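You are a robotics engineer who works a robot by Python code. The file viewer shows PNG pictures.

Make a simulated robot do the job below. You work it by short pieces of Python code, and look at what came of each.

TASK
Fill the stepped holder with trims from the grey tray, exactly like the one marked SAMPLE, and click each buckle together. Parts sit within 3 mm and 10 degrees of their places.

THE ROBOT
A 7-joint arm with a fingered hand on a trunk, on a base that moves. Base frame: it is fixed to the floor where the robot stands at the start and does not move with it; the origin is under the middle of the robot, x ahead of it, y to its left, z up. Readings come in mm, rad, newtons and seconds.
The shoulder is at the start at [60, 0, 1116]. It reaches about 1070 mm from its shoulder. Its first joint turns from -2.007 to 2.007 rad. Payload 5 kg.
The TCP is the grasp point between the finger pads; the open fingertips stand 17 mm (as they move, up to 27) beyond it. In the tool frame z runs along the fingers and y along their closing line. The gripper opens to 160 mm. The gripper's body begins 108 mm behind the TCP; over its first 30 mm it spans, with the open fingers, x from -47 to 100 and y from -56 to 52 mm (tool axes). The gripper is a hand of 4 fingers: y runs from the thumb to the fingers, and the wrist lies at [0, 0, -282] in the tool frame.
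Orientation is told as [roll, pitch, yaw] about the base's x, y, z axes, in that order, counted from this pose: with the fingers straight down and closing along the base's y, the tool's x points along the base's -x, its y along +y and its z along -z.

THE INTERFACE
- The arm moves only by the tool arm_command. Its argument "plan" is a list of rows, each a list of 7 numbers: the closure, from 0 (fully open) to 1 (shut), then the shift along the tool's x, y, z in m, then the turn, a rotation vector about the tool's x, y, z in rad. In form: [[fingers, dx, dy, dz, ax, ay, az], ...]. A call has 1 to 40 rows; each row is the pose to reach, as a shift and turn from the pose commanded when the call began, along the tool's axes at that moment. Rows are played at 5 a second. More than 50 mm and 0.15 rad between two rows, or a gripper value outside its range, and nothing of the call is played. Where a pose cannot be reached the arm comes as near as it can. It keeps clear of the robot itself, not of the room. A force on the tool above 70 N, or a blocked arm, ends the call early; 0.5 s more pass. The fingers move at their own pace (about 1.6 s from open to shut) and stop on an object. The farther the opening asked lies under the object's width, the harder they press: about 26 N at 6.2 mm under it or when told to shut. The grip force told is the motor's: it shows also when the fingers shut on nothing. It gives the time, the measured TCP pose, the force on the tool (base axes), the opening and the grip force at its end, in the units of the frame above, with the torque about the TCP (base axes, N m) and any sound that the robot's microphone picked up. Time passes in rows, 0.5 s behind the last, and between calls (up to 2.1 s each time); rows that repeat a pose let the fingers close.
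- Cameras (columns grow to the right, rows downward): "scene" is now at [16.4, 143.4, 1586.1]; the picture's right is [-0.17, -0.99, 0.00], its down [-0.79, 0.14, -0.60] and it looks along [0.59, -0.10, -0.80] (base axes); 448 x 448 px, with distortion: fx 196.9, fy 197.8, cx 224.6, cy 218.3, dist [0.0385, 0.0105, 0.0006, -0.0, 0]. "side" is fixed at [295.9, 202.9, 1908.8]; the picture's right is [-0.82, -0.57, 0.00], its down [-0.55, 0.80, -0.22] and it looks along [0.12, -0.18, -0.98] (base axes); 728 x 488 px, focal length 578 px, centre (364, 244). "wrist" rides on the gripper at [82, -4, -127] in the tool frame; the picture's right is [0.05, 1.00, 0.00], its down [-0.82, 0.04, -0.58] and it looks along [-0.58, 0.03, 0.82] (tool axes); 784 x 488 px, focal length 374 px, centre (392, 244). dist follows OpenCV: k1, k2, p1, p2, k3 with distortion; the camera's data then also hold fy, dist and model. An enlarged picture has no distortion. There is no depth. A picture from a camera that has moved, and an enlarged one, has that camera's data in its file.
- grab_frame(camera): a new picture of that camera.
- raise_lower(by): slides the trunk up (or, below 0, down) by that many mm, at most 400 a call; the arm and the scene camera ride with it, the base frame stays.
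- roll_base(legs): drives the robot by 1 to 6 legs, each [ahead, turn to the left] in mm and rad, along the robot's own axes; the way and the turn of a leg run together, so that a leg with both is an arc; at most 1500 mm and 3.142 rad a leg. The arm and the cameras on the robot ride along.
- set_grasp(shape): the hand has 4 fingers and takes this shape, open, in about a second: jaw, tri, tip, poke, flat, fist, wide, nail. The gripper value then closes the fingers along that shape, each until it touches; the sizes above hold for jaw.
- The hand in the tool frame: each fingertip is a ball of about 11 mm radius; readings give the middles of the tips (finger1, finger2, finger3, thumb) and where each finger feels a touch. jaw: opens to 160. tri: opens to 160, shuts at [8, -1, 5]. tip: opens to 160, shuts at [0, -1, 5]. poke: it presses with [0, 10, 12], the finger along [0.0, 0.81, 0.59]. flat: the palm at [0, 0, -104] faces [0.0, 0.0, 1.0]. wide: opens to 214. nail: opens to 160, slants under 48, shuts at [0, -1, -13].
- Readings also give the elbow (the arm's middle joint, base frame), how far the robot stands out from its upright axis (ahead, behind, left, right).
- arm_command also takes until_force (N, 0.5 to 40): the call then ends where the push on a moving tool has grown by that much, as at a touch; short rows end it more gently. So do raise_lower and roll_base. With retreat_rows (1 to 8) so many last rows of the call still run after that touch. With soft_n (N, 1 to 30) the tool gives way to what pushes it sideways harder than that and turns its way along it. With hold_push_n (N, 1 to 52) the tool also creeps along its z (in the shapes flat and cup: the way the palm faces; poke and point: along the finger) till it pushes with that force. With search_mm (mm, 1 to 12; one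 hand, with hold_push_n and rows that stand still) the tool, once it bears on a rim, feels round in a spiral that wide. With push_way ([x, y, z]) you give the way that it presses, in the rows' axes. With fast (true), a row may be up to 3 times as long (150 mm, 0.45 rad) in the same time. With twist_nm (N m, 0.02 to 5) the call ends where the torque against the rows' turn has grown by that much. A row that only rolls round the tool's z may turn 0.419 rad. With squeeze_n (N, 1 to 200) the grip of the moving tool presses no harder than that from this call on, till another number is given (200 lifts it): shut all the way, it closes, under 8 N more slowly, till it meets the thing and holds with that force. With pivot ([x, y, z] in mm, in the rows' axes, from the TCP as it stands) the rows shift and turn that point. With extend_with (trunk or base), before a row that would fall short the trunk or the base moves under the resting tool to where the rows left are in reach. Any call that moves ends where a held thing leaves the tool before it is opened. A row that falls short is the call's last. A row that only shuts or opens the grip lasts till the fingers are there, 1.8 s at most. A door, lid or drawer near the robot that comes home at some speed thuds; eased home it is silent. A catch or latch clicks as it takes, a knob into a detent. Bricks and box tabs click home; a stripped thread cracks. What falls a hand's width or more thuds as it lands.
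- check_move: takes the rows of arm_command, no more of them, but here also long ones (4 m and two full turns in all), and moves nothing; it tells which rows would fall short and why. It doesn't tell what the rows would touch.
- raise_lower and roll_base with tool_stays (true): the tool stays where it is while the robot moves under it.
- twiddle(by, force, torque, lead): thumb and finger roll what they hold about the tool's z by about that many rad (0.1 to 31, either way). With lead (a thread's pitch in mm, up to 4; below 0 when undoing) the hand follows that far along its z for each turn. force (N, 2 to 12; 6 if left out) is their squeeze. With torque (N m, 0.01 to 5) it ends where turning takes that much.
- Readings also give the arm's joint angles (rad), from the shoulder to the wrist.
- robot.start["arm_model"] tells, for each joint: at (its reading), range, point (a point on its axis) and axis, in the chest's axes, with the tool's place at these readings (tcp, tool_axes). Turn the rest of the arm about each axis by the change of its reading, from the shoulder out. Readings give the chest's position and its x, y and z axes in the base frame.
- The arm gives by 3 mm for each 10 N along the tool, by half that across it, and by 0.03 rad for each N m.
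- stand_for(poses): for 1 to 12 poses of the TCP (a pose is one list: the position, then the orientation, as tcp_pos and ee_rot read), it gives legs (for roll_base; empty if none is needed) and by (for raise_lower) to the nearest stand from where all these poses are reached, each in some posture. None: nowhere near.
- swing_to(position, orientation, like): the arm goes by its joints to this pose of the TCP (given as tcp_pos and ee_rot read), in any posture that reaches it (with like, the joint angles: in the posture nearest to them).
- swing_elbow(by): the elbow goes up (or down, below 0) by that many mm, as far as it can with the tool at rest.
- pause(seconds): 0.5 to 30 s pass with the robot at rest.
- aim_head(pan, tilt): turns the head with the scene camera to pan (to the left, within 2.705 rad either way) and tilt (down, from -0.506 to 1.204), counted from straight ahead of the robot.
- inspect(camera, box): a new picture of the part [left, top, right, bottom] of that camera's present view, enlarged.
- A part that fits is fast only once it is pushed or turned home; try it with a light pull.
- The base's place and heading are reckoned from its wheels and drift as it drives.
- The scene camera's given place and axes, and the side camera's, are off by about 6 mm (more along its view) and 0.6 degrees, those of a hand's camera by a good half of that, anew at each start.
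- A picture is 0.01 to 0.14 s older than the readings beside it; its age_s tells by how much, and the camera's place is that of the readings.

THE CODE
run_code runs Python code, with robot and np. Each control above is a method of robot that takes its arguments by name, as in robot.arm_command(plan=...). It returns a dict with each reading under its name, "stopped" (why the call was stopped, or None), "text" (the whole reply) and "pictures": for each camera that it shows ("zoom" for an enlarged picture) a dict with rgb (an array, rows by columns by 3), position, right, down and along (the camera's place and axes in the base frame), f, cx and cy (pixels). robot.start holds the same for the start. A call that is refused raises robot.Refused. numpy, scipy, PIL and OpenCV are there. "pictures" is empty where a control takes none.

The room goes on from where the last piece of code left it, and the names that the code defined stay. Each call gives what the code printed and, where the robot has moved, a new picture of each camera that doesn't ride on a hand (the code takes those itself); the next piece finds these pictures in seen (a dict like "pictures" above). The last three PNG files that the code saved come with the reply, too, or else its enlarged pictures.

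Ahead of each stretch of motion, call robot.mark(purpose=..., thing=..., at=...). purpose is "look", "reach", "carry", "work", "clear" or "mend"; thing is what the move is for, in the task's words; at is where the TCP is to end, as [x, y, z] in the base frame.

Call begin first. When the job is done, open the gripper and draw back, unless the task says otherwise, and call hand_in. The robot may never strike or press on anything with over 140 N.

Request:
begin()

```text
The code runs in /workdir/runs/start0.
time_s: 0.0
tcp_pos: [492.5, -217.9, 1155.4]
ee_rot: [0.001, 0.0, 0.0]
wrist_force: [-0.2, -0.4, -0.9]
ft_torque: [0.03, 0.03, 0.01]
width: 160.0
grip_force: 0.0
shape: jaw
fingertips: [[29.8, 89.1, 7.3], [-0.3, 90.4, 6.5], [-30.0, 90.0, 7.1], [0.1, -92.1, 4.1]]
joint angles: [0.623, 0.141, 0.175, 1.674, -0.494, 1.585, -2.484]
elbow: [139.1, -46.3, 1496.6]
trunk travel left (down, up): [-725.0, 265.0]
robot x, y, heading: [-0.3, 0.8, -0.002]
stands out: [559.0, 302.0, 345.0, 345.0]
chest position: [0.2, -0.2, 1116.5]
chest axes: [[1.0, 0.0, 0.0], [0.0, 1.0, 0.0], [0.0, 0.0, 1.0]]
head pan, tilt: [-0.171, 0.929]
at 0 s; pictures: scene, side
```

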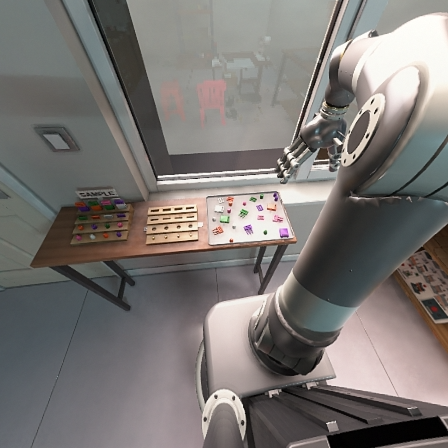

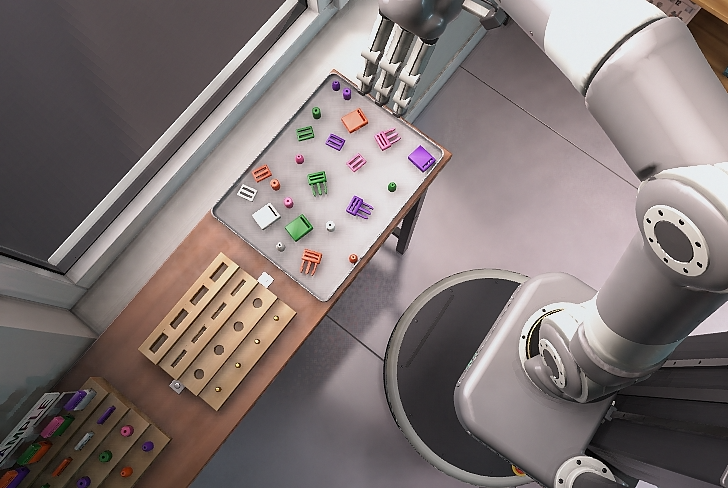

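```python
from PIL import Image
print(robot.start.keys())
print(robot.start['arm_model'])
for k,v in robot.start['pictures'].items():
    print(k,{a:(b if a!='rgb' else b.shape) for a,b in v.items()})
def sv(p,name,scale=1):
    im=Image.fromarray(p['rgb'] if isinstance(p,dict) else p)
    if scale!=1: im=im.resize((int(im.width*scale),int(im.height*scale)),Image.LANCZOS)
    im.save(name)
z1=robot.inspect(camera='scene',box=[65,180,140,255])
print(z1['text'])
z1=z1['pictures']['zoom'];print({a:(b if a!='rgb' else b.shape) for a,b in z1.items()})
z2=robot.inspect(camera='side',box=[0,360,180,488])['pictures']['zoom']
z3=robot.inspect(camera='side',box=[200,60,460,320])['pictures']['zoom']
sv(z1,'a.png');sv(z2,'b.png');sv(z3,'c.png')
```

```text
dict_keys(['stopped', 'text', 'time_s', 'tcp_pos', 'ee_rot', 'wrist_force', 'ft_torque', 'width', 'grip_force', 'shape', 'fingertips', 'joint angles', 'elbow', 'trunk travel left (down, up)', 'robot x, y, heading', 'stands out', 'chest position', 'chest axes', 'head pan, tilt', 'pictures', 'arm_model'])
{'at': [0.62291, 0.14172, 0.17488, 1.67325, -0.4948, 1.58493, -2.48395], 'range': [[-1.95477, 1.95477], [-0.31416, 2.70526], [-2.56563, 2.56563], [0.03491, 2.56563], [-2.86234, 2.86234], [-2.86234, 2.86234], [-3.00197, 3.00197]], 'point': [[60.0, 0.0, -99.9], [60.0, 0.0, 0.1], [73.3, -9.6, 115.0], [139.6, -48.8, 377.6], [258.1, -106.2, 385.8], [492.5, -217.6, 321.8], [492.5, -217.6, 251.8]], 'axis': [[0.0, 0.0, -1.0], [0.5835, 0.8121, 0.0], [0.1146, -0.0824, 0.99], [0.4347, 0.9002, 0.0246], [0.8768, -0.4169, -0.2395], [0.6854, 0.5292, -0.5001], [0.0001, -0.0001, -1.0]], 'slides': [False, False, False, False, False, False, False], 'tcp': [492.5, -217.6, 40.1], 'tool_axes': [[-1.0, 0.0, -0.0001], [0.0, 1.0, -0.0001], [0.0001, -0.0001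, -1.0]]}
scene {'position': array([  16.4,  143.4, 1586.1]), 'right': array([-0.17  , -0.9854,  0.    ]), 'down': array([-0.7888,  0.1361, -0.5993]), 'along': array([ 0.5906, -0.1019, -0.8005]), 'f': 196.9, 'cx': 224.6, 'cy': 218.3, 'fy': 197.8, 'dist': array([ 0.0385,  0.0105,  0.0006, -0.    ,  0.    ]), 'model': 'radial', 'age_s': 0.034, 'rgb': (448, 448, 3)}
wrist {'position': array([ 409.8, -222.3, 1282.8]), 'right': array([-0.0514,  0.9987, -0.001 ]), 'down': array([0.8149, 0.0426, 0.5781]), 'along': array([ 0.5774,  0.029 , -0.816 ]), 'f': 373.6, 'cx': 392.0, 'cy': 244.0, 'age_s': 0.05, 'rgb': (488, 784, 3)}
side {'position': array([ 295.9,  202.9, 1908.8]), 'right': array([-0.8241, -0.5664,  0.    ]), 'down': array([-0.5525,  0.804 , -0.22  ]), 'along': array([ 0.1246, -0.1813, -0.9755]), 'f': 578.3, 'cx': 364.0, 'cy': 244.0, 'age_s': 0.047, 'rgb': (488, 728, 3)}
6.05 times; it has an f, cx and cy of its own
{'position': array([  16.4,  143.4, 1586.1]), 'right': array([-0.17  , -0.9854,  0.    ]), 'down': array([-0.7888,  0.1361, -0.5993]), 'along': array([ 0.5906, -0.1019, -0.8005]), 'f': 1191.8, 'cx': 947.7, 'cy': 228.8, 'age_s': 0.034, 'rgb': (448, 448, 3)}
at 0 s; pictures: a.png, b.png, c.png
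```

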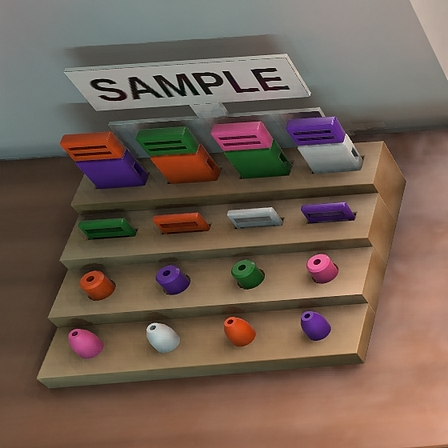

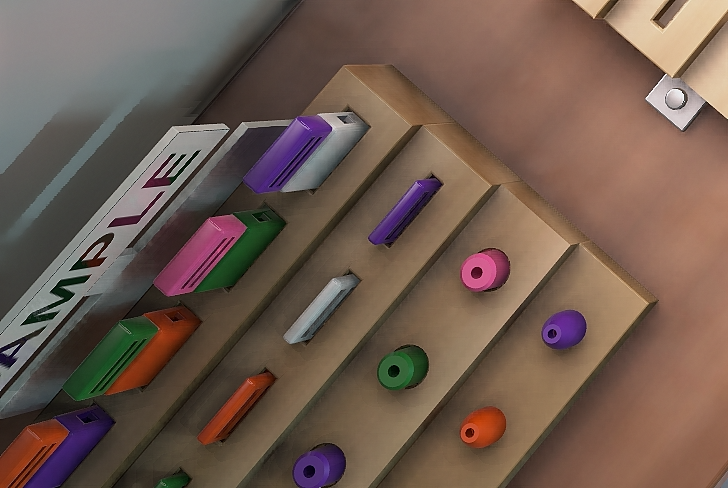

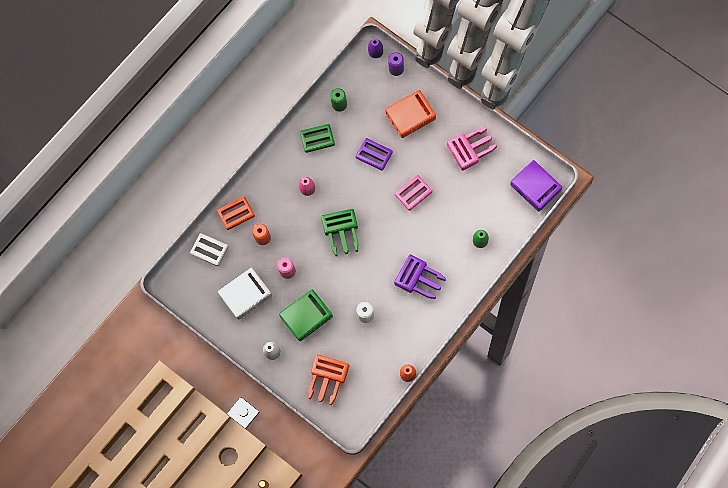

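```python
def insp(cam,box):
    return robot.inspect(camera=cam,box=list(box))['pictures']['zoom']
za=insp('side',[270,65,450,185]);zb=insp('side',[205,150,385,270]);zc=insp('side',[250,190,430,310])
sv(za,'a.png',1.5);sv(zb,'b.png',1.5);sv(zc,'c.png',1.5)
```

```text
at 0 s; pictures: a.png, b.png, c.png
```

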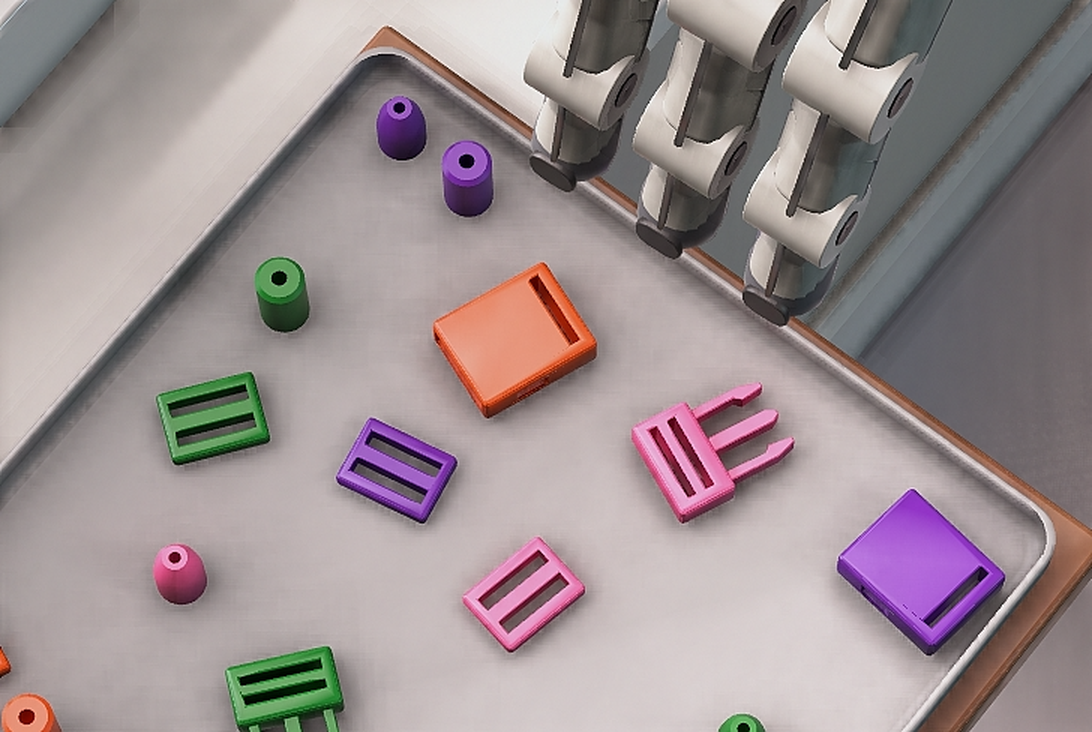

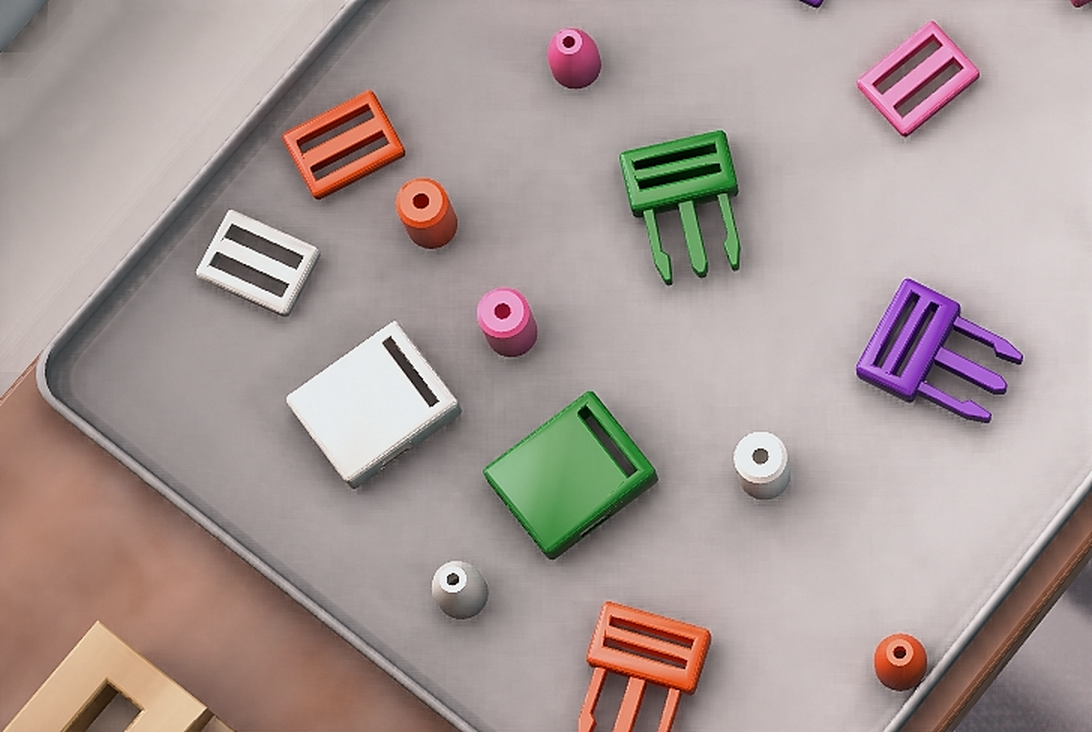

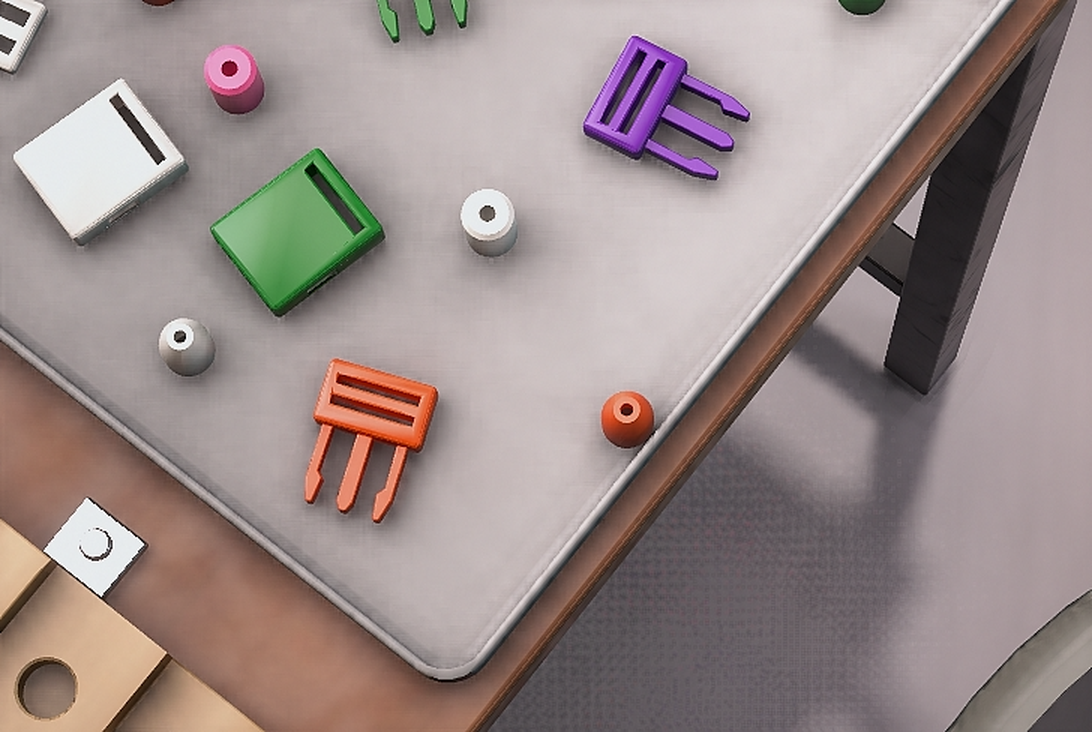

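```python
zh=insp('side',[110,245,350,415]);zh2=insp('scene',[135,185,210,260])
w0=robot.grab_frame(camera='wrist')['pictures']['wrist']
sv(zh,'a.png',1.5);sv(zh2,'b.png',2);sv(w0,'c.png',1.5)
```

```text
at 0 s; pictures: a.png, b.png, c.png
```

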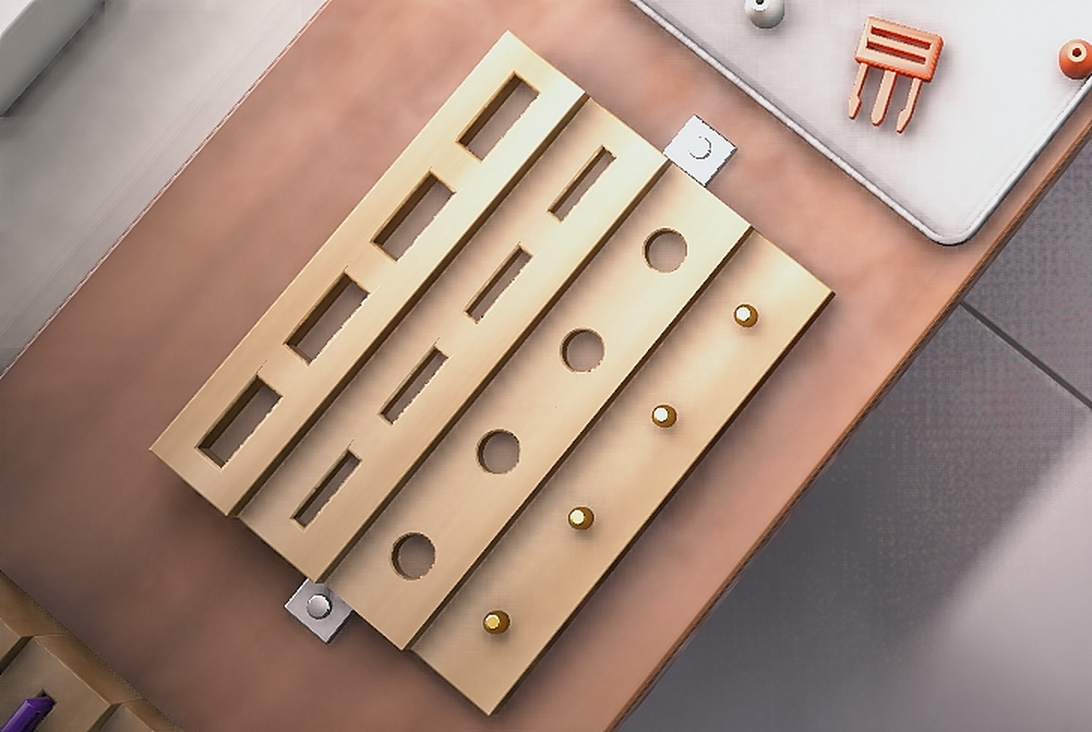

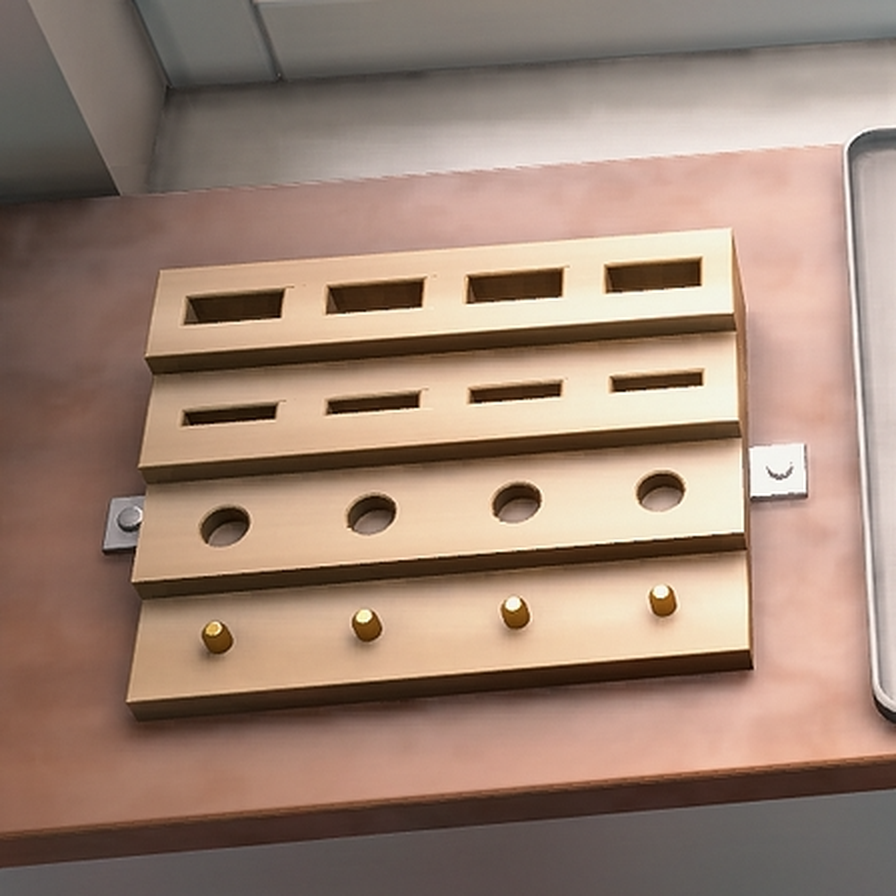

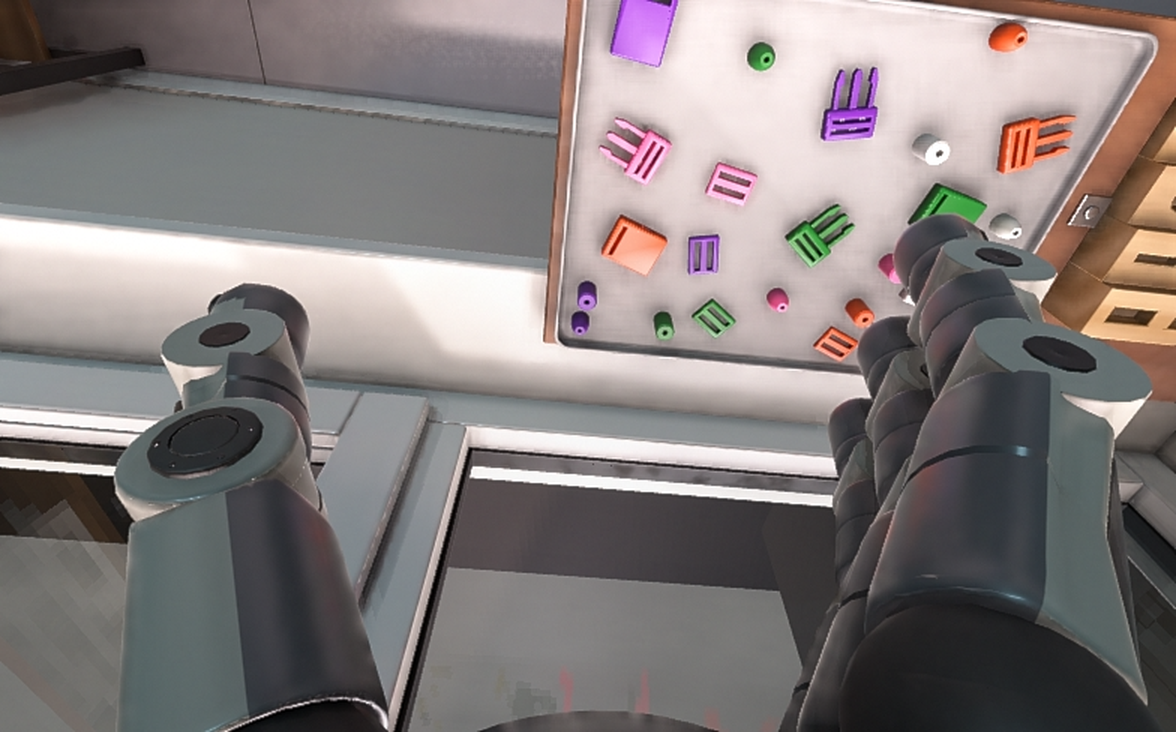

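```python
import cv2, pickle
from scipy.spatial.transform import Rotation as Rot
from scipy.optimize import least_squares
def camR(p): return np.array([p['right'],p['down'],p['along']])
def ray(p,u,v):
    d=np.array([(u-p['cx'])/p['f'],(v-p['cy'])/p.get('fy',p['f']),1.0])
    d=camR(p).T@d
    return d/np.linalg.norm(d)
def proj(p,X):
    X=np.atleast_2d(np.array(X,float))
    c=(X-p['position'])@camR(p).T
    return np.stack([p['cx']+p['f']*c[:,0]/c[:,2],p['cy']+p.get('fy',p['f'])*c[:,1]/c[:,2]],1)
def onz(p,u,v,z):
    d=ray(p,u,v);return p['position']+d*(z-p['position'][2])/d[2]
def tri(obs):
    A=np.zeros((3,3));b=np.zeros(3)
    for p,u,v in obs:
        d=ray(p,u,v);M=np.eye(3)-np.outer(d,d);A+=M;b+=M@p['position']
    X=np.linalg.solve(A,b)
    return X,[np.linalg.norm(np.cross(X-p['position'],ray(p,u,v))) for p,u,v in obs]
print({a:(b if a!='rgb' else b.shape) for a,b in zh.items()})
print({a:(b if a!='rgb' else b.shape) for a,b in zh2.items()})
# rough
for n,a,b in [('TL',(150,449),(160,271)),('TR',(508,31),(731,229)),('BR',(834,293),(752,652)),('BL',(490,714),(127,702)),('peg1',(494,621),(215,630)),('peg4',(743,315),(663,594)),('screwR',(700,148),(779,467))]:
    print(n,tri([(zh,a[0]/1.5,a[1]/1.5),(zh2,b[0]/2,b[1]/2)]))
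zs=insp('scene',[200,180,300,260])
sv(zs,'a.png',2)
wz=insp('wrist',[360,0,784,264]);sv(wz,'b.png',1.5)
```

```text
{'position': array([ 295.9,  202.9, 1908.8]), 'right': array([-0.8241, -0.5664,  0.    ]), 'down': array([-0.5525,  0.804 , -0.22  ]), 'along': array([ 0.1246, -0.1813, -0.9755]), 'f': 1660.2, 'cx': 748.7, 'cy': -2.9, 'age_s': 0.047, 'rgb': (488, 728, 3)}
{'position': array([  16.4,  143.4, 1586.1]), 'right': array([-0.17  , -0.9854,  0.    ]), 'down': array([-0.7888,  0.1361, -0.5993]), 'along': array([ 0.5906, -0.1019, -0.8005]), 'f': 1183.3, 'cx': 534.7, 'cy': 198.9, 'age_s': 0.034, 'rgb': (448, 448, 3)}
TL (array([640.55188961, 386.37131772, 898.74000371]), [np.float64(1.956239170881854), np.float64(1.9562391708818792)])
TR (array([627.52473723, 170.96450272, 895.95001456]), [np.float64(0.8947305155390681), np.float64(0.8947305155390325)])
BR (array([456.7203012 , 181.65985575, 865.50738131]), [np.float64(0.882598982616848), np.float64(0.8825989826167642)])
BL (array([471.1737975 , 396.39256015, 868.96857541]), [np.float64(1.3282370214718033), np.float64(1.3282370214717993)])
peg1 (array([490.64636228, 365.48086242, 876.35118098]), [np.float64(1.4089389134777826), np.float64(1.4089389134778578)])
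peg4 (array([481.394004  , 210.37925748, 872.71452186]), [np.float64(1.0457670760270796), np.float64(1.045767076027032)])
screwR (array([541.72996204, 164.30438604, 855.66059967]), [np.float64(0.37553117000343805), np.float64(0.3755311700035178)])
at 0 s; pictures: a.png, b.png
```

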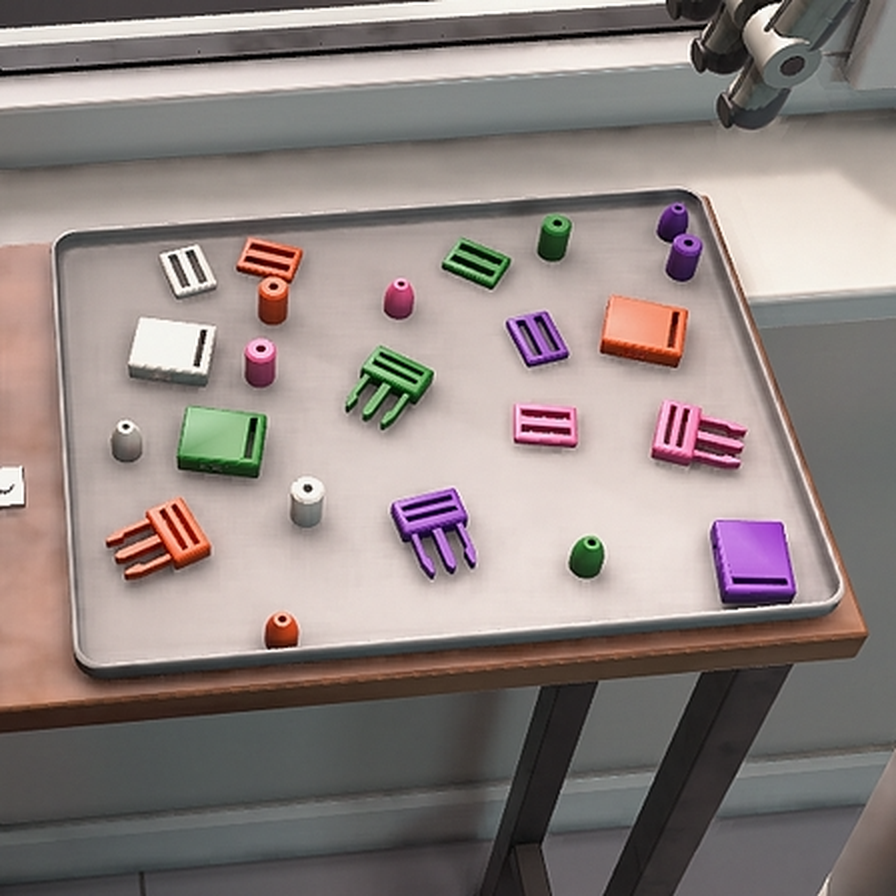

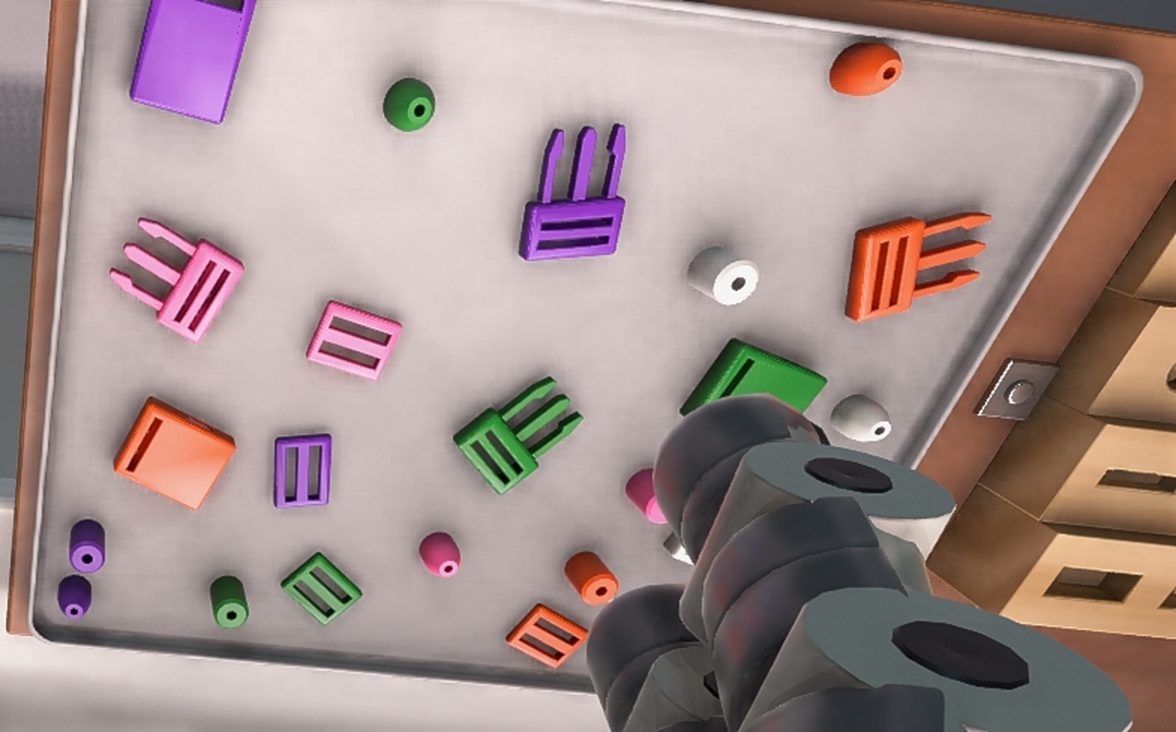

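```python
def mosaic(cam,box,k=6):
    """undistorted high-res picture of a box of the camera's view, out of enlarged tiles"""
    base=robot.grab_frame(camera=cam)['pictures'][cam]
    H,W=base['rgb'].shape[:2]
    tw,th=W/k,H/k
    l,t,r,b=box
    nx=max(1,int(np.ceil((r-l-tw)/(tw*0.92)))+1);ny=max(1,int(np.ceil((b-t-th)/(th*0.92)))+1)
    F=base['f']*k
    out=np.zeros((int((b-t)*k),int((r-l)*k),3),np.uint8)
    P=dict(position=base['position'],right=base['right'],down=base['down'],along=base['along'],f=F,cx=(base['cx']-l)*k,cy=(base['cy']-t)*k,cam=cam)
    for y in np.linspace(t,max(t,b-th),ny):
        for x in np.linspace(l,max(l,r-tw),nx):
            bx=[int(round(x)),int(round(y)),min(W,int(round(x+tw))),min(H,int(round(y+th)))]
            z=insp(cam,bx)
            s=F/z['f']
            M=np.array([[s,0,P['cx']-s*z['cx']+0.5*(s-1)],[0,s,P['cy']-s*z['cy']+0.5*(s-1)]])
            w=cv2.warpAffine(z['rgb'],M,out.shape[1::-1],flags=cv2.INTER_LINEAR,borderMode=cv2.BORDER_REPLICATE)
            m=cv2.warpAffine(np.ones(z['rgb'].shape[:2],np.uint8),M,out.shape[1::-1],flags=cv2.INTER_NEAREST)>0
            out[m]=w[m]
    P['rgb']=out
    return P
import time
t0=time.time()
S0=mosaic('side',[125,60,460,420]);print(time.time()-t0)
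C0=mosaic('scene',[60,180,300,255])
W0=mosaic('wrist',[360,0,784,260],k=4)
pickle.dump((S0,C0,W0),open('start.pkl','wb'))
robot.mark(purpose='reach',thing='buckle socket',at=[500,-150,1000])
r=robot.set_grasp(shape='nail');print(r['text'])
w1=robot.grab_frame(camera='wrist')['pictures']['wrist']
sv(w1,'a.png',1.5)
sv(insp('scene',[260,95,360,195]),'b.png',2)
sv(insp('side',[300,0,540,160]),'c.png',1.5)
```

```text
15.461347103118896
time_s: 0.9
tcp_pos: [492.5, -217.9, 1155.4]
ee_rot: [0.001, 0.0, 0.0]
wrist_force: [-0.4, -0.2, 0.4]
ft_torque: [0.0, -0.04, -0.04]
width: 160.0
grip_force: 0.1
shape: nail
fingertips: [[30.5, 124.2, -13.6], [-0.3, 90.4, 6.5], [-30.0, 124.2, -14.1], [0.1, -92.7, 4.1]]
joint angles: [0.623, 0.141, 0.175, 1.674, -0.494, 1.585, -2.484]
elbow: [139.1, -46.3, 1496.6]
trunk travel left (down, up): [-725.0, 265.0]
robot x, y, heading: [-0.3, 0.8, -0.002]
stands out: [559.0, 302.0, 345.0, 345.0]
chest position: [0.3, -0.2, 1116.5]
chest axes: [[1.0, 0.0, 0.0], [0.0, 1.0, 0.0], [0.0, 0.0, 1.0]]
head pan, tilt: [-0.171, 0.929]
at 1 s; pictures: scene, side, a.png, b.png, c.png
```

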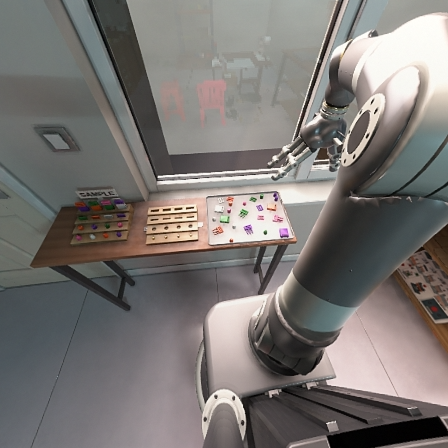

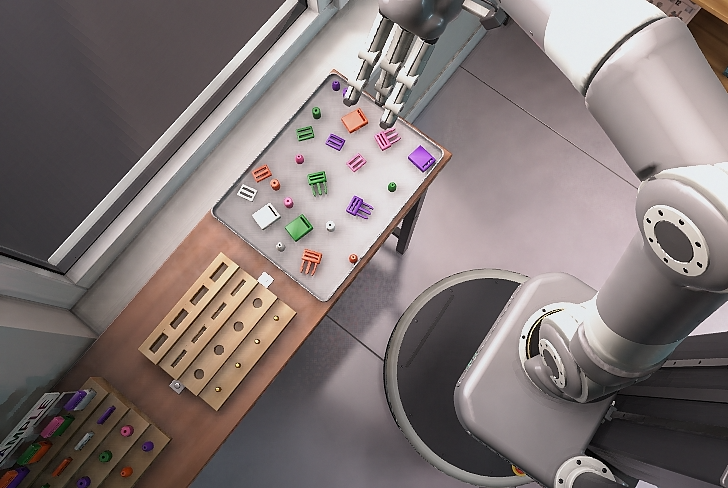

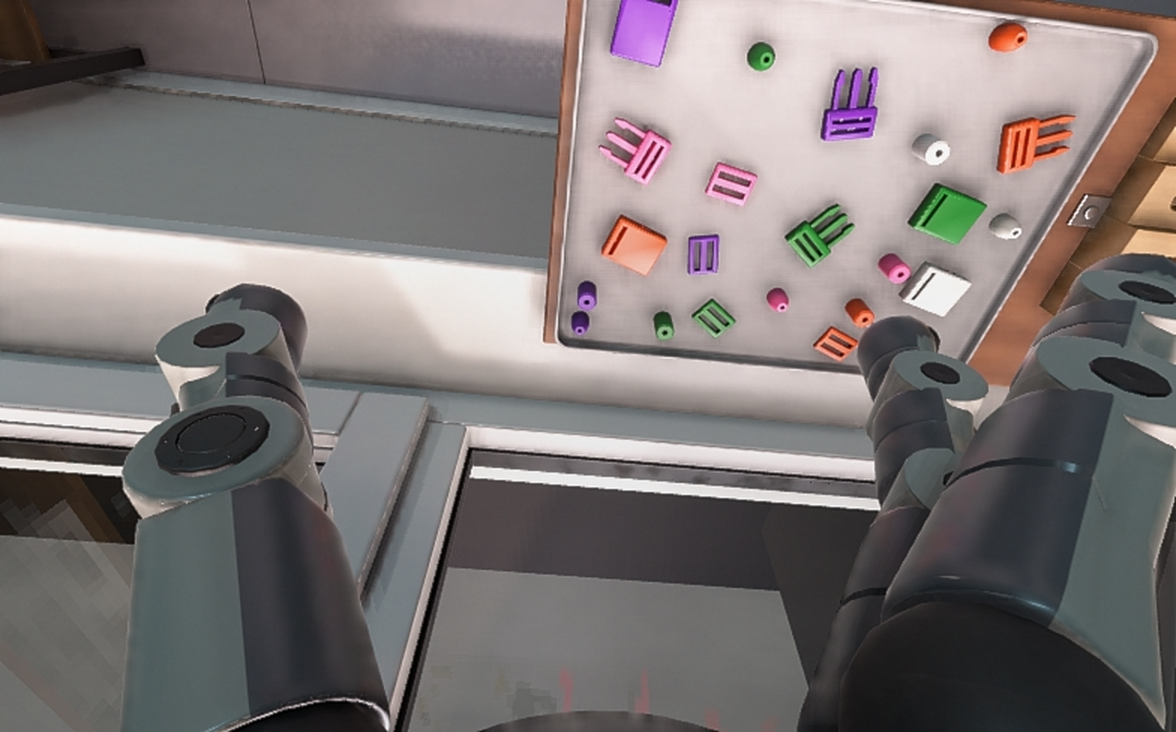

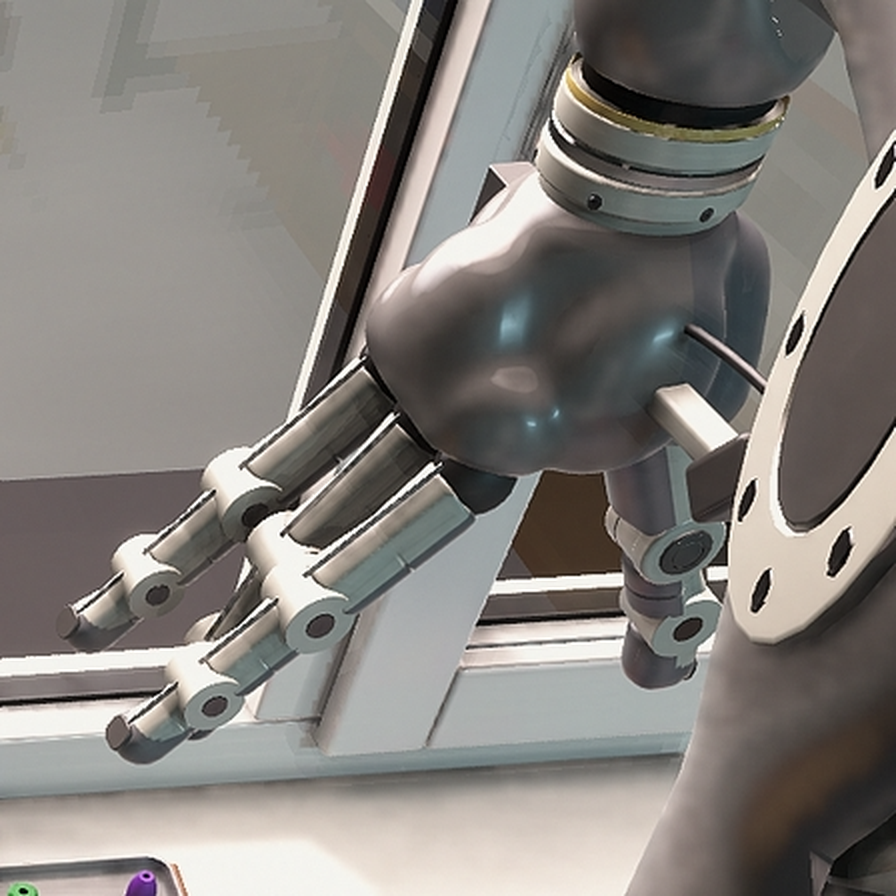

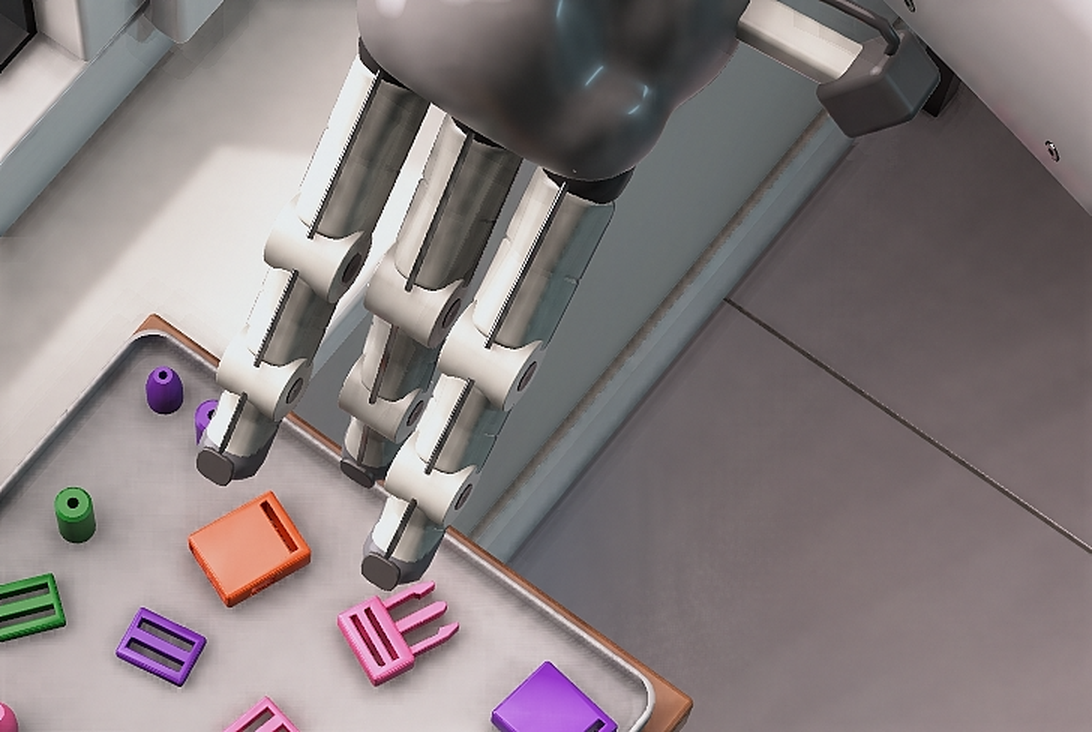

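```python
W1=mosaic('wrist',[360,0,784,260],k=4)
print(S0['rgb'].shape,C0['rgb'].shape,W1['rgb'].shape)
# round parts: rough pixel places in the side zoom / scene zoom
rounds={'cord_purple':((399,107),za,(677,208)),'bar_purple':((466,161),za,(686,243)),'bar_green':((279,278),za,(557,223)),'cord_pink':((175,557),za,(400,283)),
'bar_orange':((421,200),zb,(273,286)),'bar_pink':((502,311),zb,(260,348)),'bar_white':((760,456),zb,(307,488)),'cord_white':((453,579),zb,(125,426)),'cord_orange':((899,652),zb,(281,619))}
RP={}
for n,(a,p,b) in rounds.items():
    X,e=tri([(p,a[0]/1.5,a[1]/1.5),(zs,b[0]/2,b[1]/2)]);RP[n]=X
    print(n,X.round(1),np.round(e,1))
X,e=tri([(wz,419/1.5,110/1.5),(zs,591/2,542/2)]);RP['cord_green']=X;print(X,e)
def crop(P,X,half,scale=1):
    u,v=proj(P,X)[0];u=int(round(u));v=int(round(v))
    im=cv2.copyMakeBorder(P['rgb'],half,half,half,half,cv2.BORDER_CONSTANT)
    u=min(max(u,0),P['rgb'].shape[1]-1);v=min(max(v,0),P['rgb'].shape[0]-1)
    c=im[v:v+2*half,u:u+2*half]
    if scale!=1:c=cv2.resize(c,None,fx=scale,fy=scale,interpolation=cv2.INTER_CUBIC)
    return c,(u-half,v-half)
rows=[]
for P,h,s in [(S0,60,1),(C0,30,2),(W1,60,1)]:
    rows.append(np.hstack([crop(P,X,h,s)[0] for X in RP.values()]))
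sv(np.vstack(rows),'a.png')
sv(W1,'b.png')
```

```text
(2160, 2010, 3) (450, 1440, 3) (1040, 1696, 3)
cord_purple [ 660.8 -228.7  864.4] [0.7 0.7]
bar_purple [ 630.4 -223.1  869. ] [1.1 1.1]
bar_green [ 656.  -156.1  870.1] [0.3 0.3]
cord_pink [627.9 -60.4 869.7] [0.4 0.4]
bar_orange [633.9   8.6 873.7] [0.1 0.1]
bar_pink [591.6  23.5 875.2] [0. 0.]
bar_white [499.5  16.9 876.5] [0.5 0.5]
cord_white [554.4  99.7 873.5] [0.1 0.1]
cord_orange [430.4  42.8 873.9] [0.8 0.8]
[ 448.5330697  -108.44138913  876.54426214] [np.float64(3.40703406831085), np.float64(3.407034068310746)]
at 1 s; pictures: a.png, b.png
```

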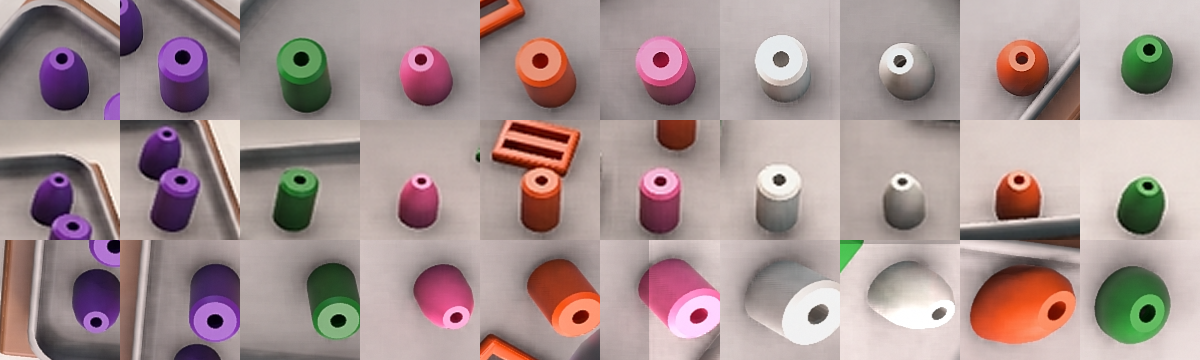

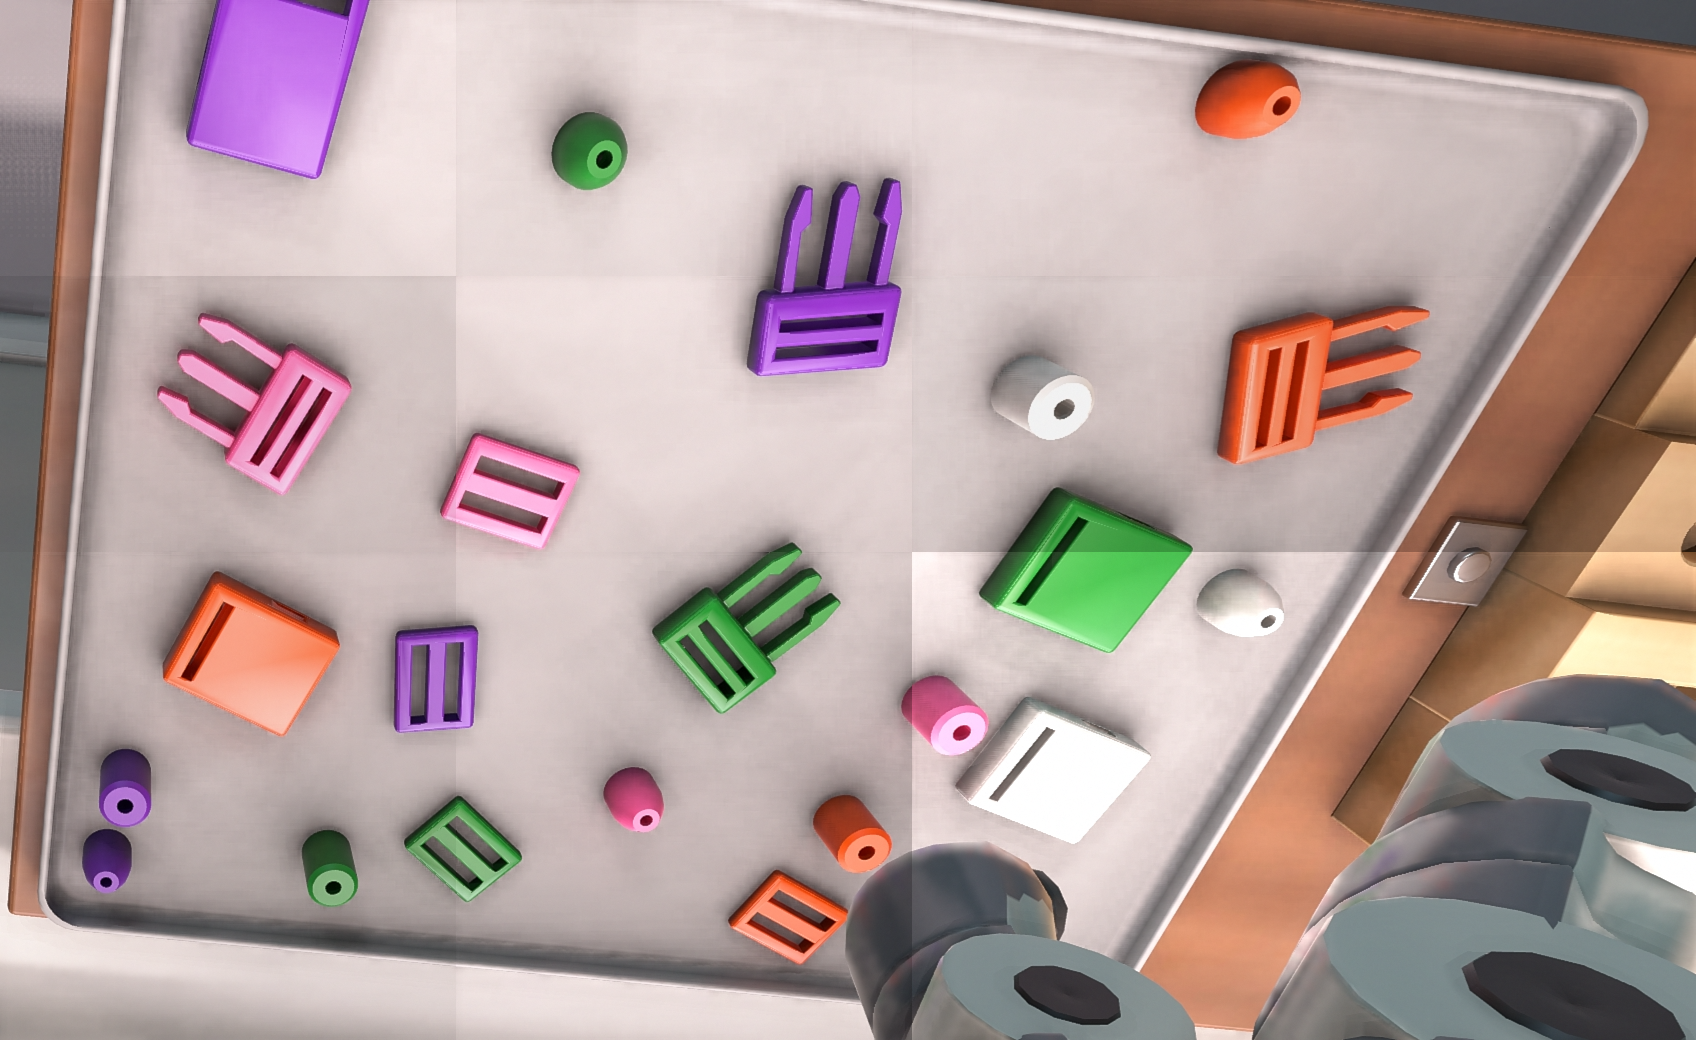

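```python
def blob(P,u,v,rad,show=False,frac=0.5):
    g=P['rgb'].astype(float).sum(2)
    for it in range(3):
        ui,vi=int(round(u)),int(round(v));R=int(np.ceil(rad*1.0))
        w=g[vi-R:vi+R+1,ui-R:ui+R+1]
        yy,xx=np.mgrid[-R:R+1,-R:R+1];rr=np.hypot(xx,yy)
        ring=np.median(w[(rr>rad*0.8)&(rr<=rad)]);lo=np.percentile(w[rr<rad*0.4],60)
        wt=np.clip((ring-w)/(ring-lo+1e-6),0,1);wt=np.clip((wt-0.25)/0.5,0,1)*(rr<=rad*0.9)
        u=ui+(wt*xx).sum()/wt.sum();v=vi+(wt*yy).sum()/wt.sum()
    return u,v
Wclick={'cord_purple':(105,882),'bar_purple':(125,806),'bar_green':(333,887),'cord_pink':(646,820),'bar_orange':(866,852),'bar_pink':(961,733),'bar_white':(1064,408),'cord_white':(1268,621),'cord_orange':(1282,105),'cord_green':(604,159)}
Sc=[(61,58),(63,57),(61,59),(60,59),(60,60),(60,59),(60,59),(59,61),(61,58),(68,49)]
Cc=[(57,60),(60,60),(59,60),(61,61),(61,60),(59,60),(59,60),(62,61),(59,60),(67,66)]
obs={}
for i,(n,X) in enumerate(RP.items()):
    _,o=crop(S0,X,60);a=blob(S0,o[0]+Sc[i][0],o[1]+Sc[i][1],13 if n[0]=='b' else 9)
    _,o=crop(C0,X,30);b=blob(C0,o[0]+Cc[i][0]/2,o[1]+Cc[i][1]/2,6 if n[0]=='b' else 4)
    c=blob(W1,*Wclick[n],15 if n[0]=='b' else 11)
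    obs[n]={'S':a,'C':b,'W':c};print(n,np.round(a,1),np.round(b,1),np.round(c,1))
hS=S0['rgb'][1100:2160,50:1110];sv(hS,'a.png',1.4)
sv(C0['rgb'][100:420,470:900],'b.png',3.4)
```

```text
cord_purple [1264.4  134.2] [1292.1   79.7] [105.7 881.8]
bar_purple [1331.1  186.9] [1298.9  102.7] [124.6 805.8]
bar_green [1145.8  302.6] [1211.5   89.6] [332.9 887.4]
cord_pink [1042.4  579. ] [1107.3  130.1] [645.7 820.2]
bar_orange [895.9 736.4] [1022.4  131.8] [866.1 852.5]
bar_pink [976.5 845.3] [1013.7  173.2] [961.3 732.5]
bar_white [1231.6  988.7] [1045.2  266.5] [1063.6  409. ]
cord_white [ 927.5 1110.6] [923.8 225.4] [1267.6  621.3]
cord_orange [1369.4 1182.8] [1028.1  353.5] [1281.6  105.1]
cord_green [1604.7  748.3] [1234.5  302.5] [603.8 159.1]
at 1 s; pictures: a.png, b.png
```

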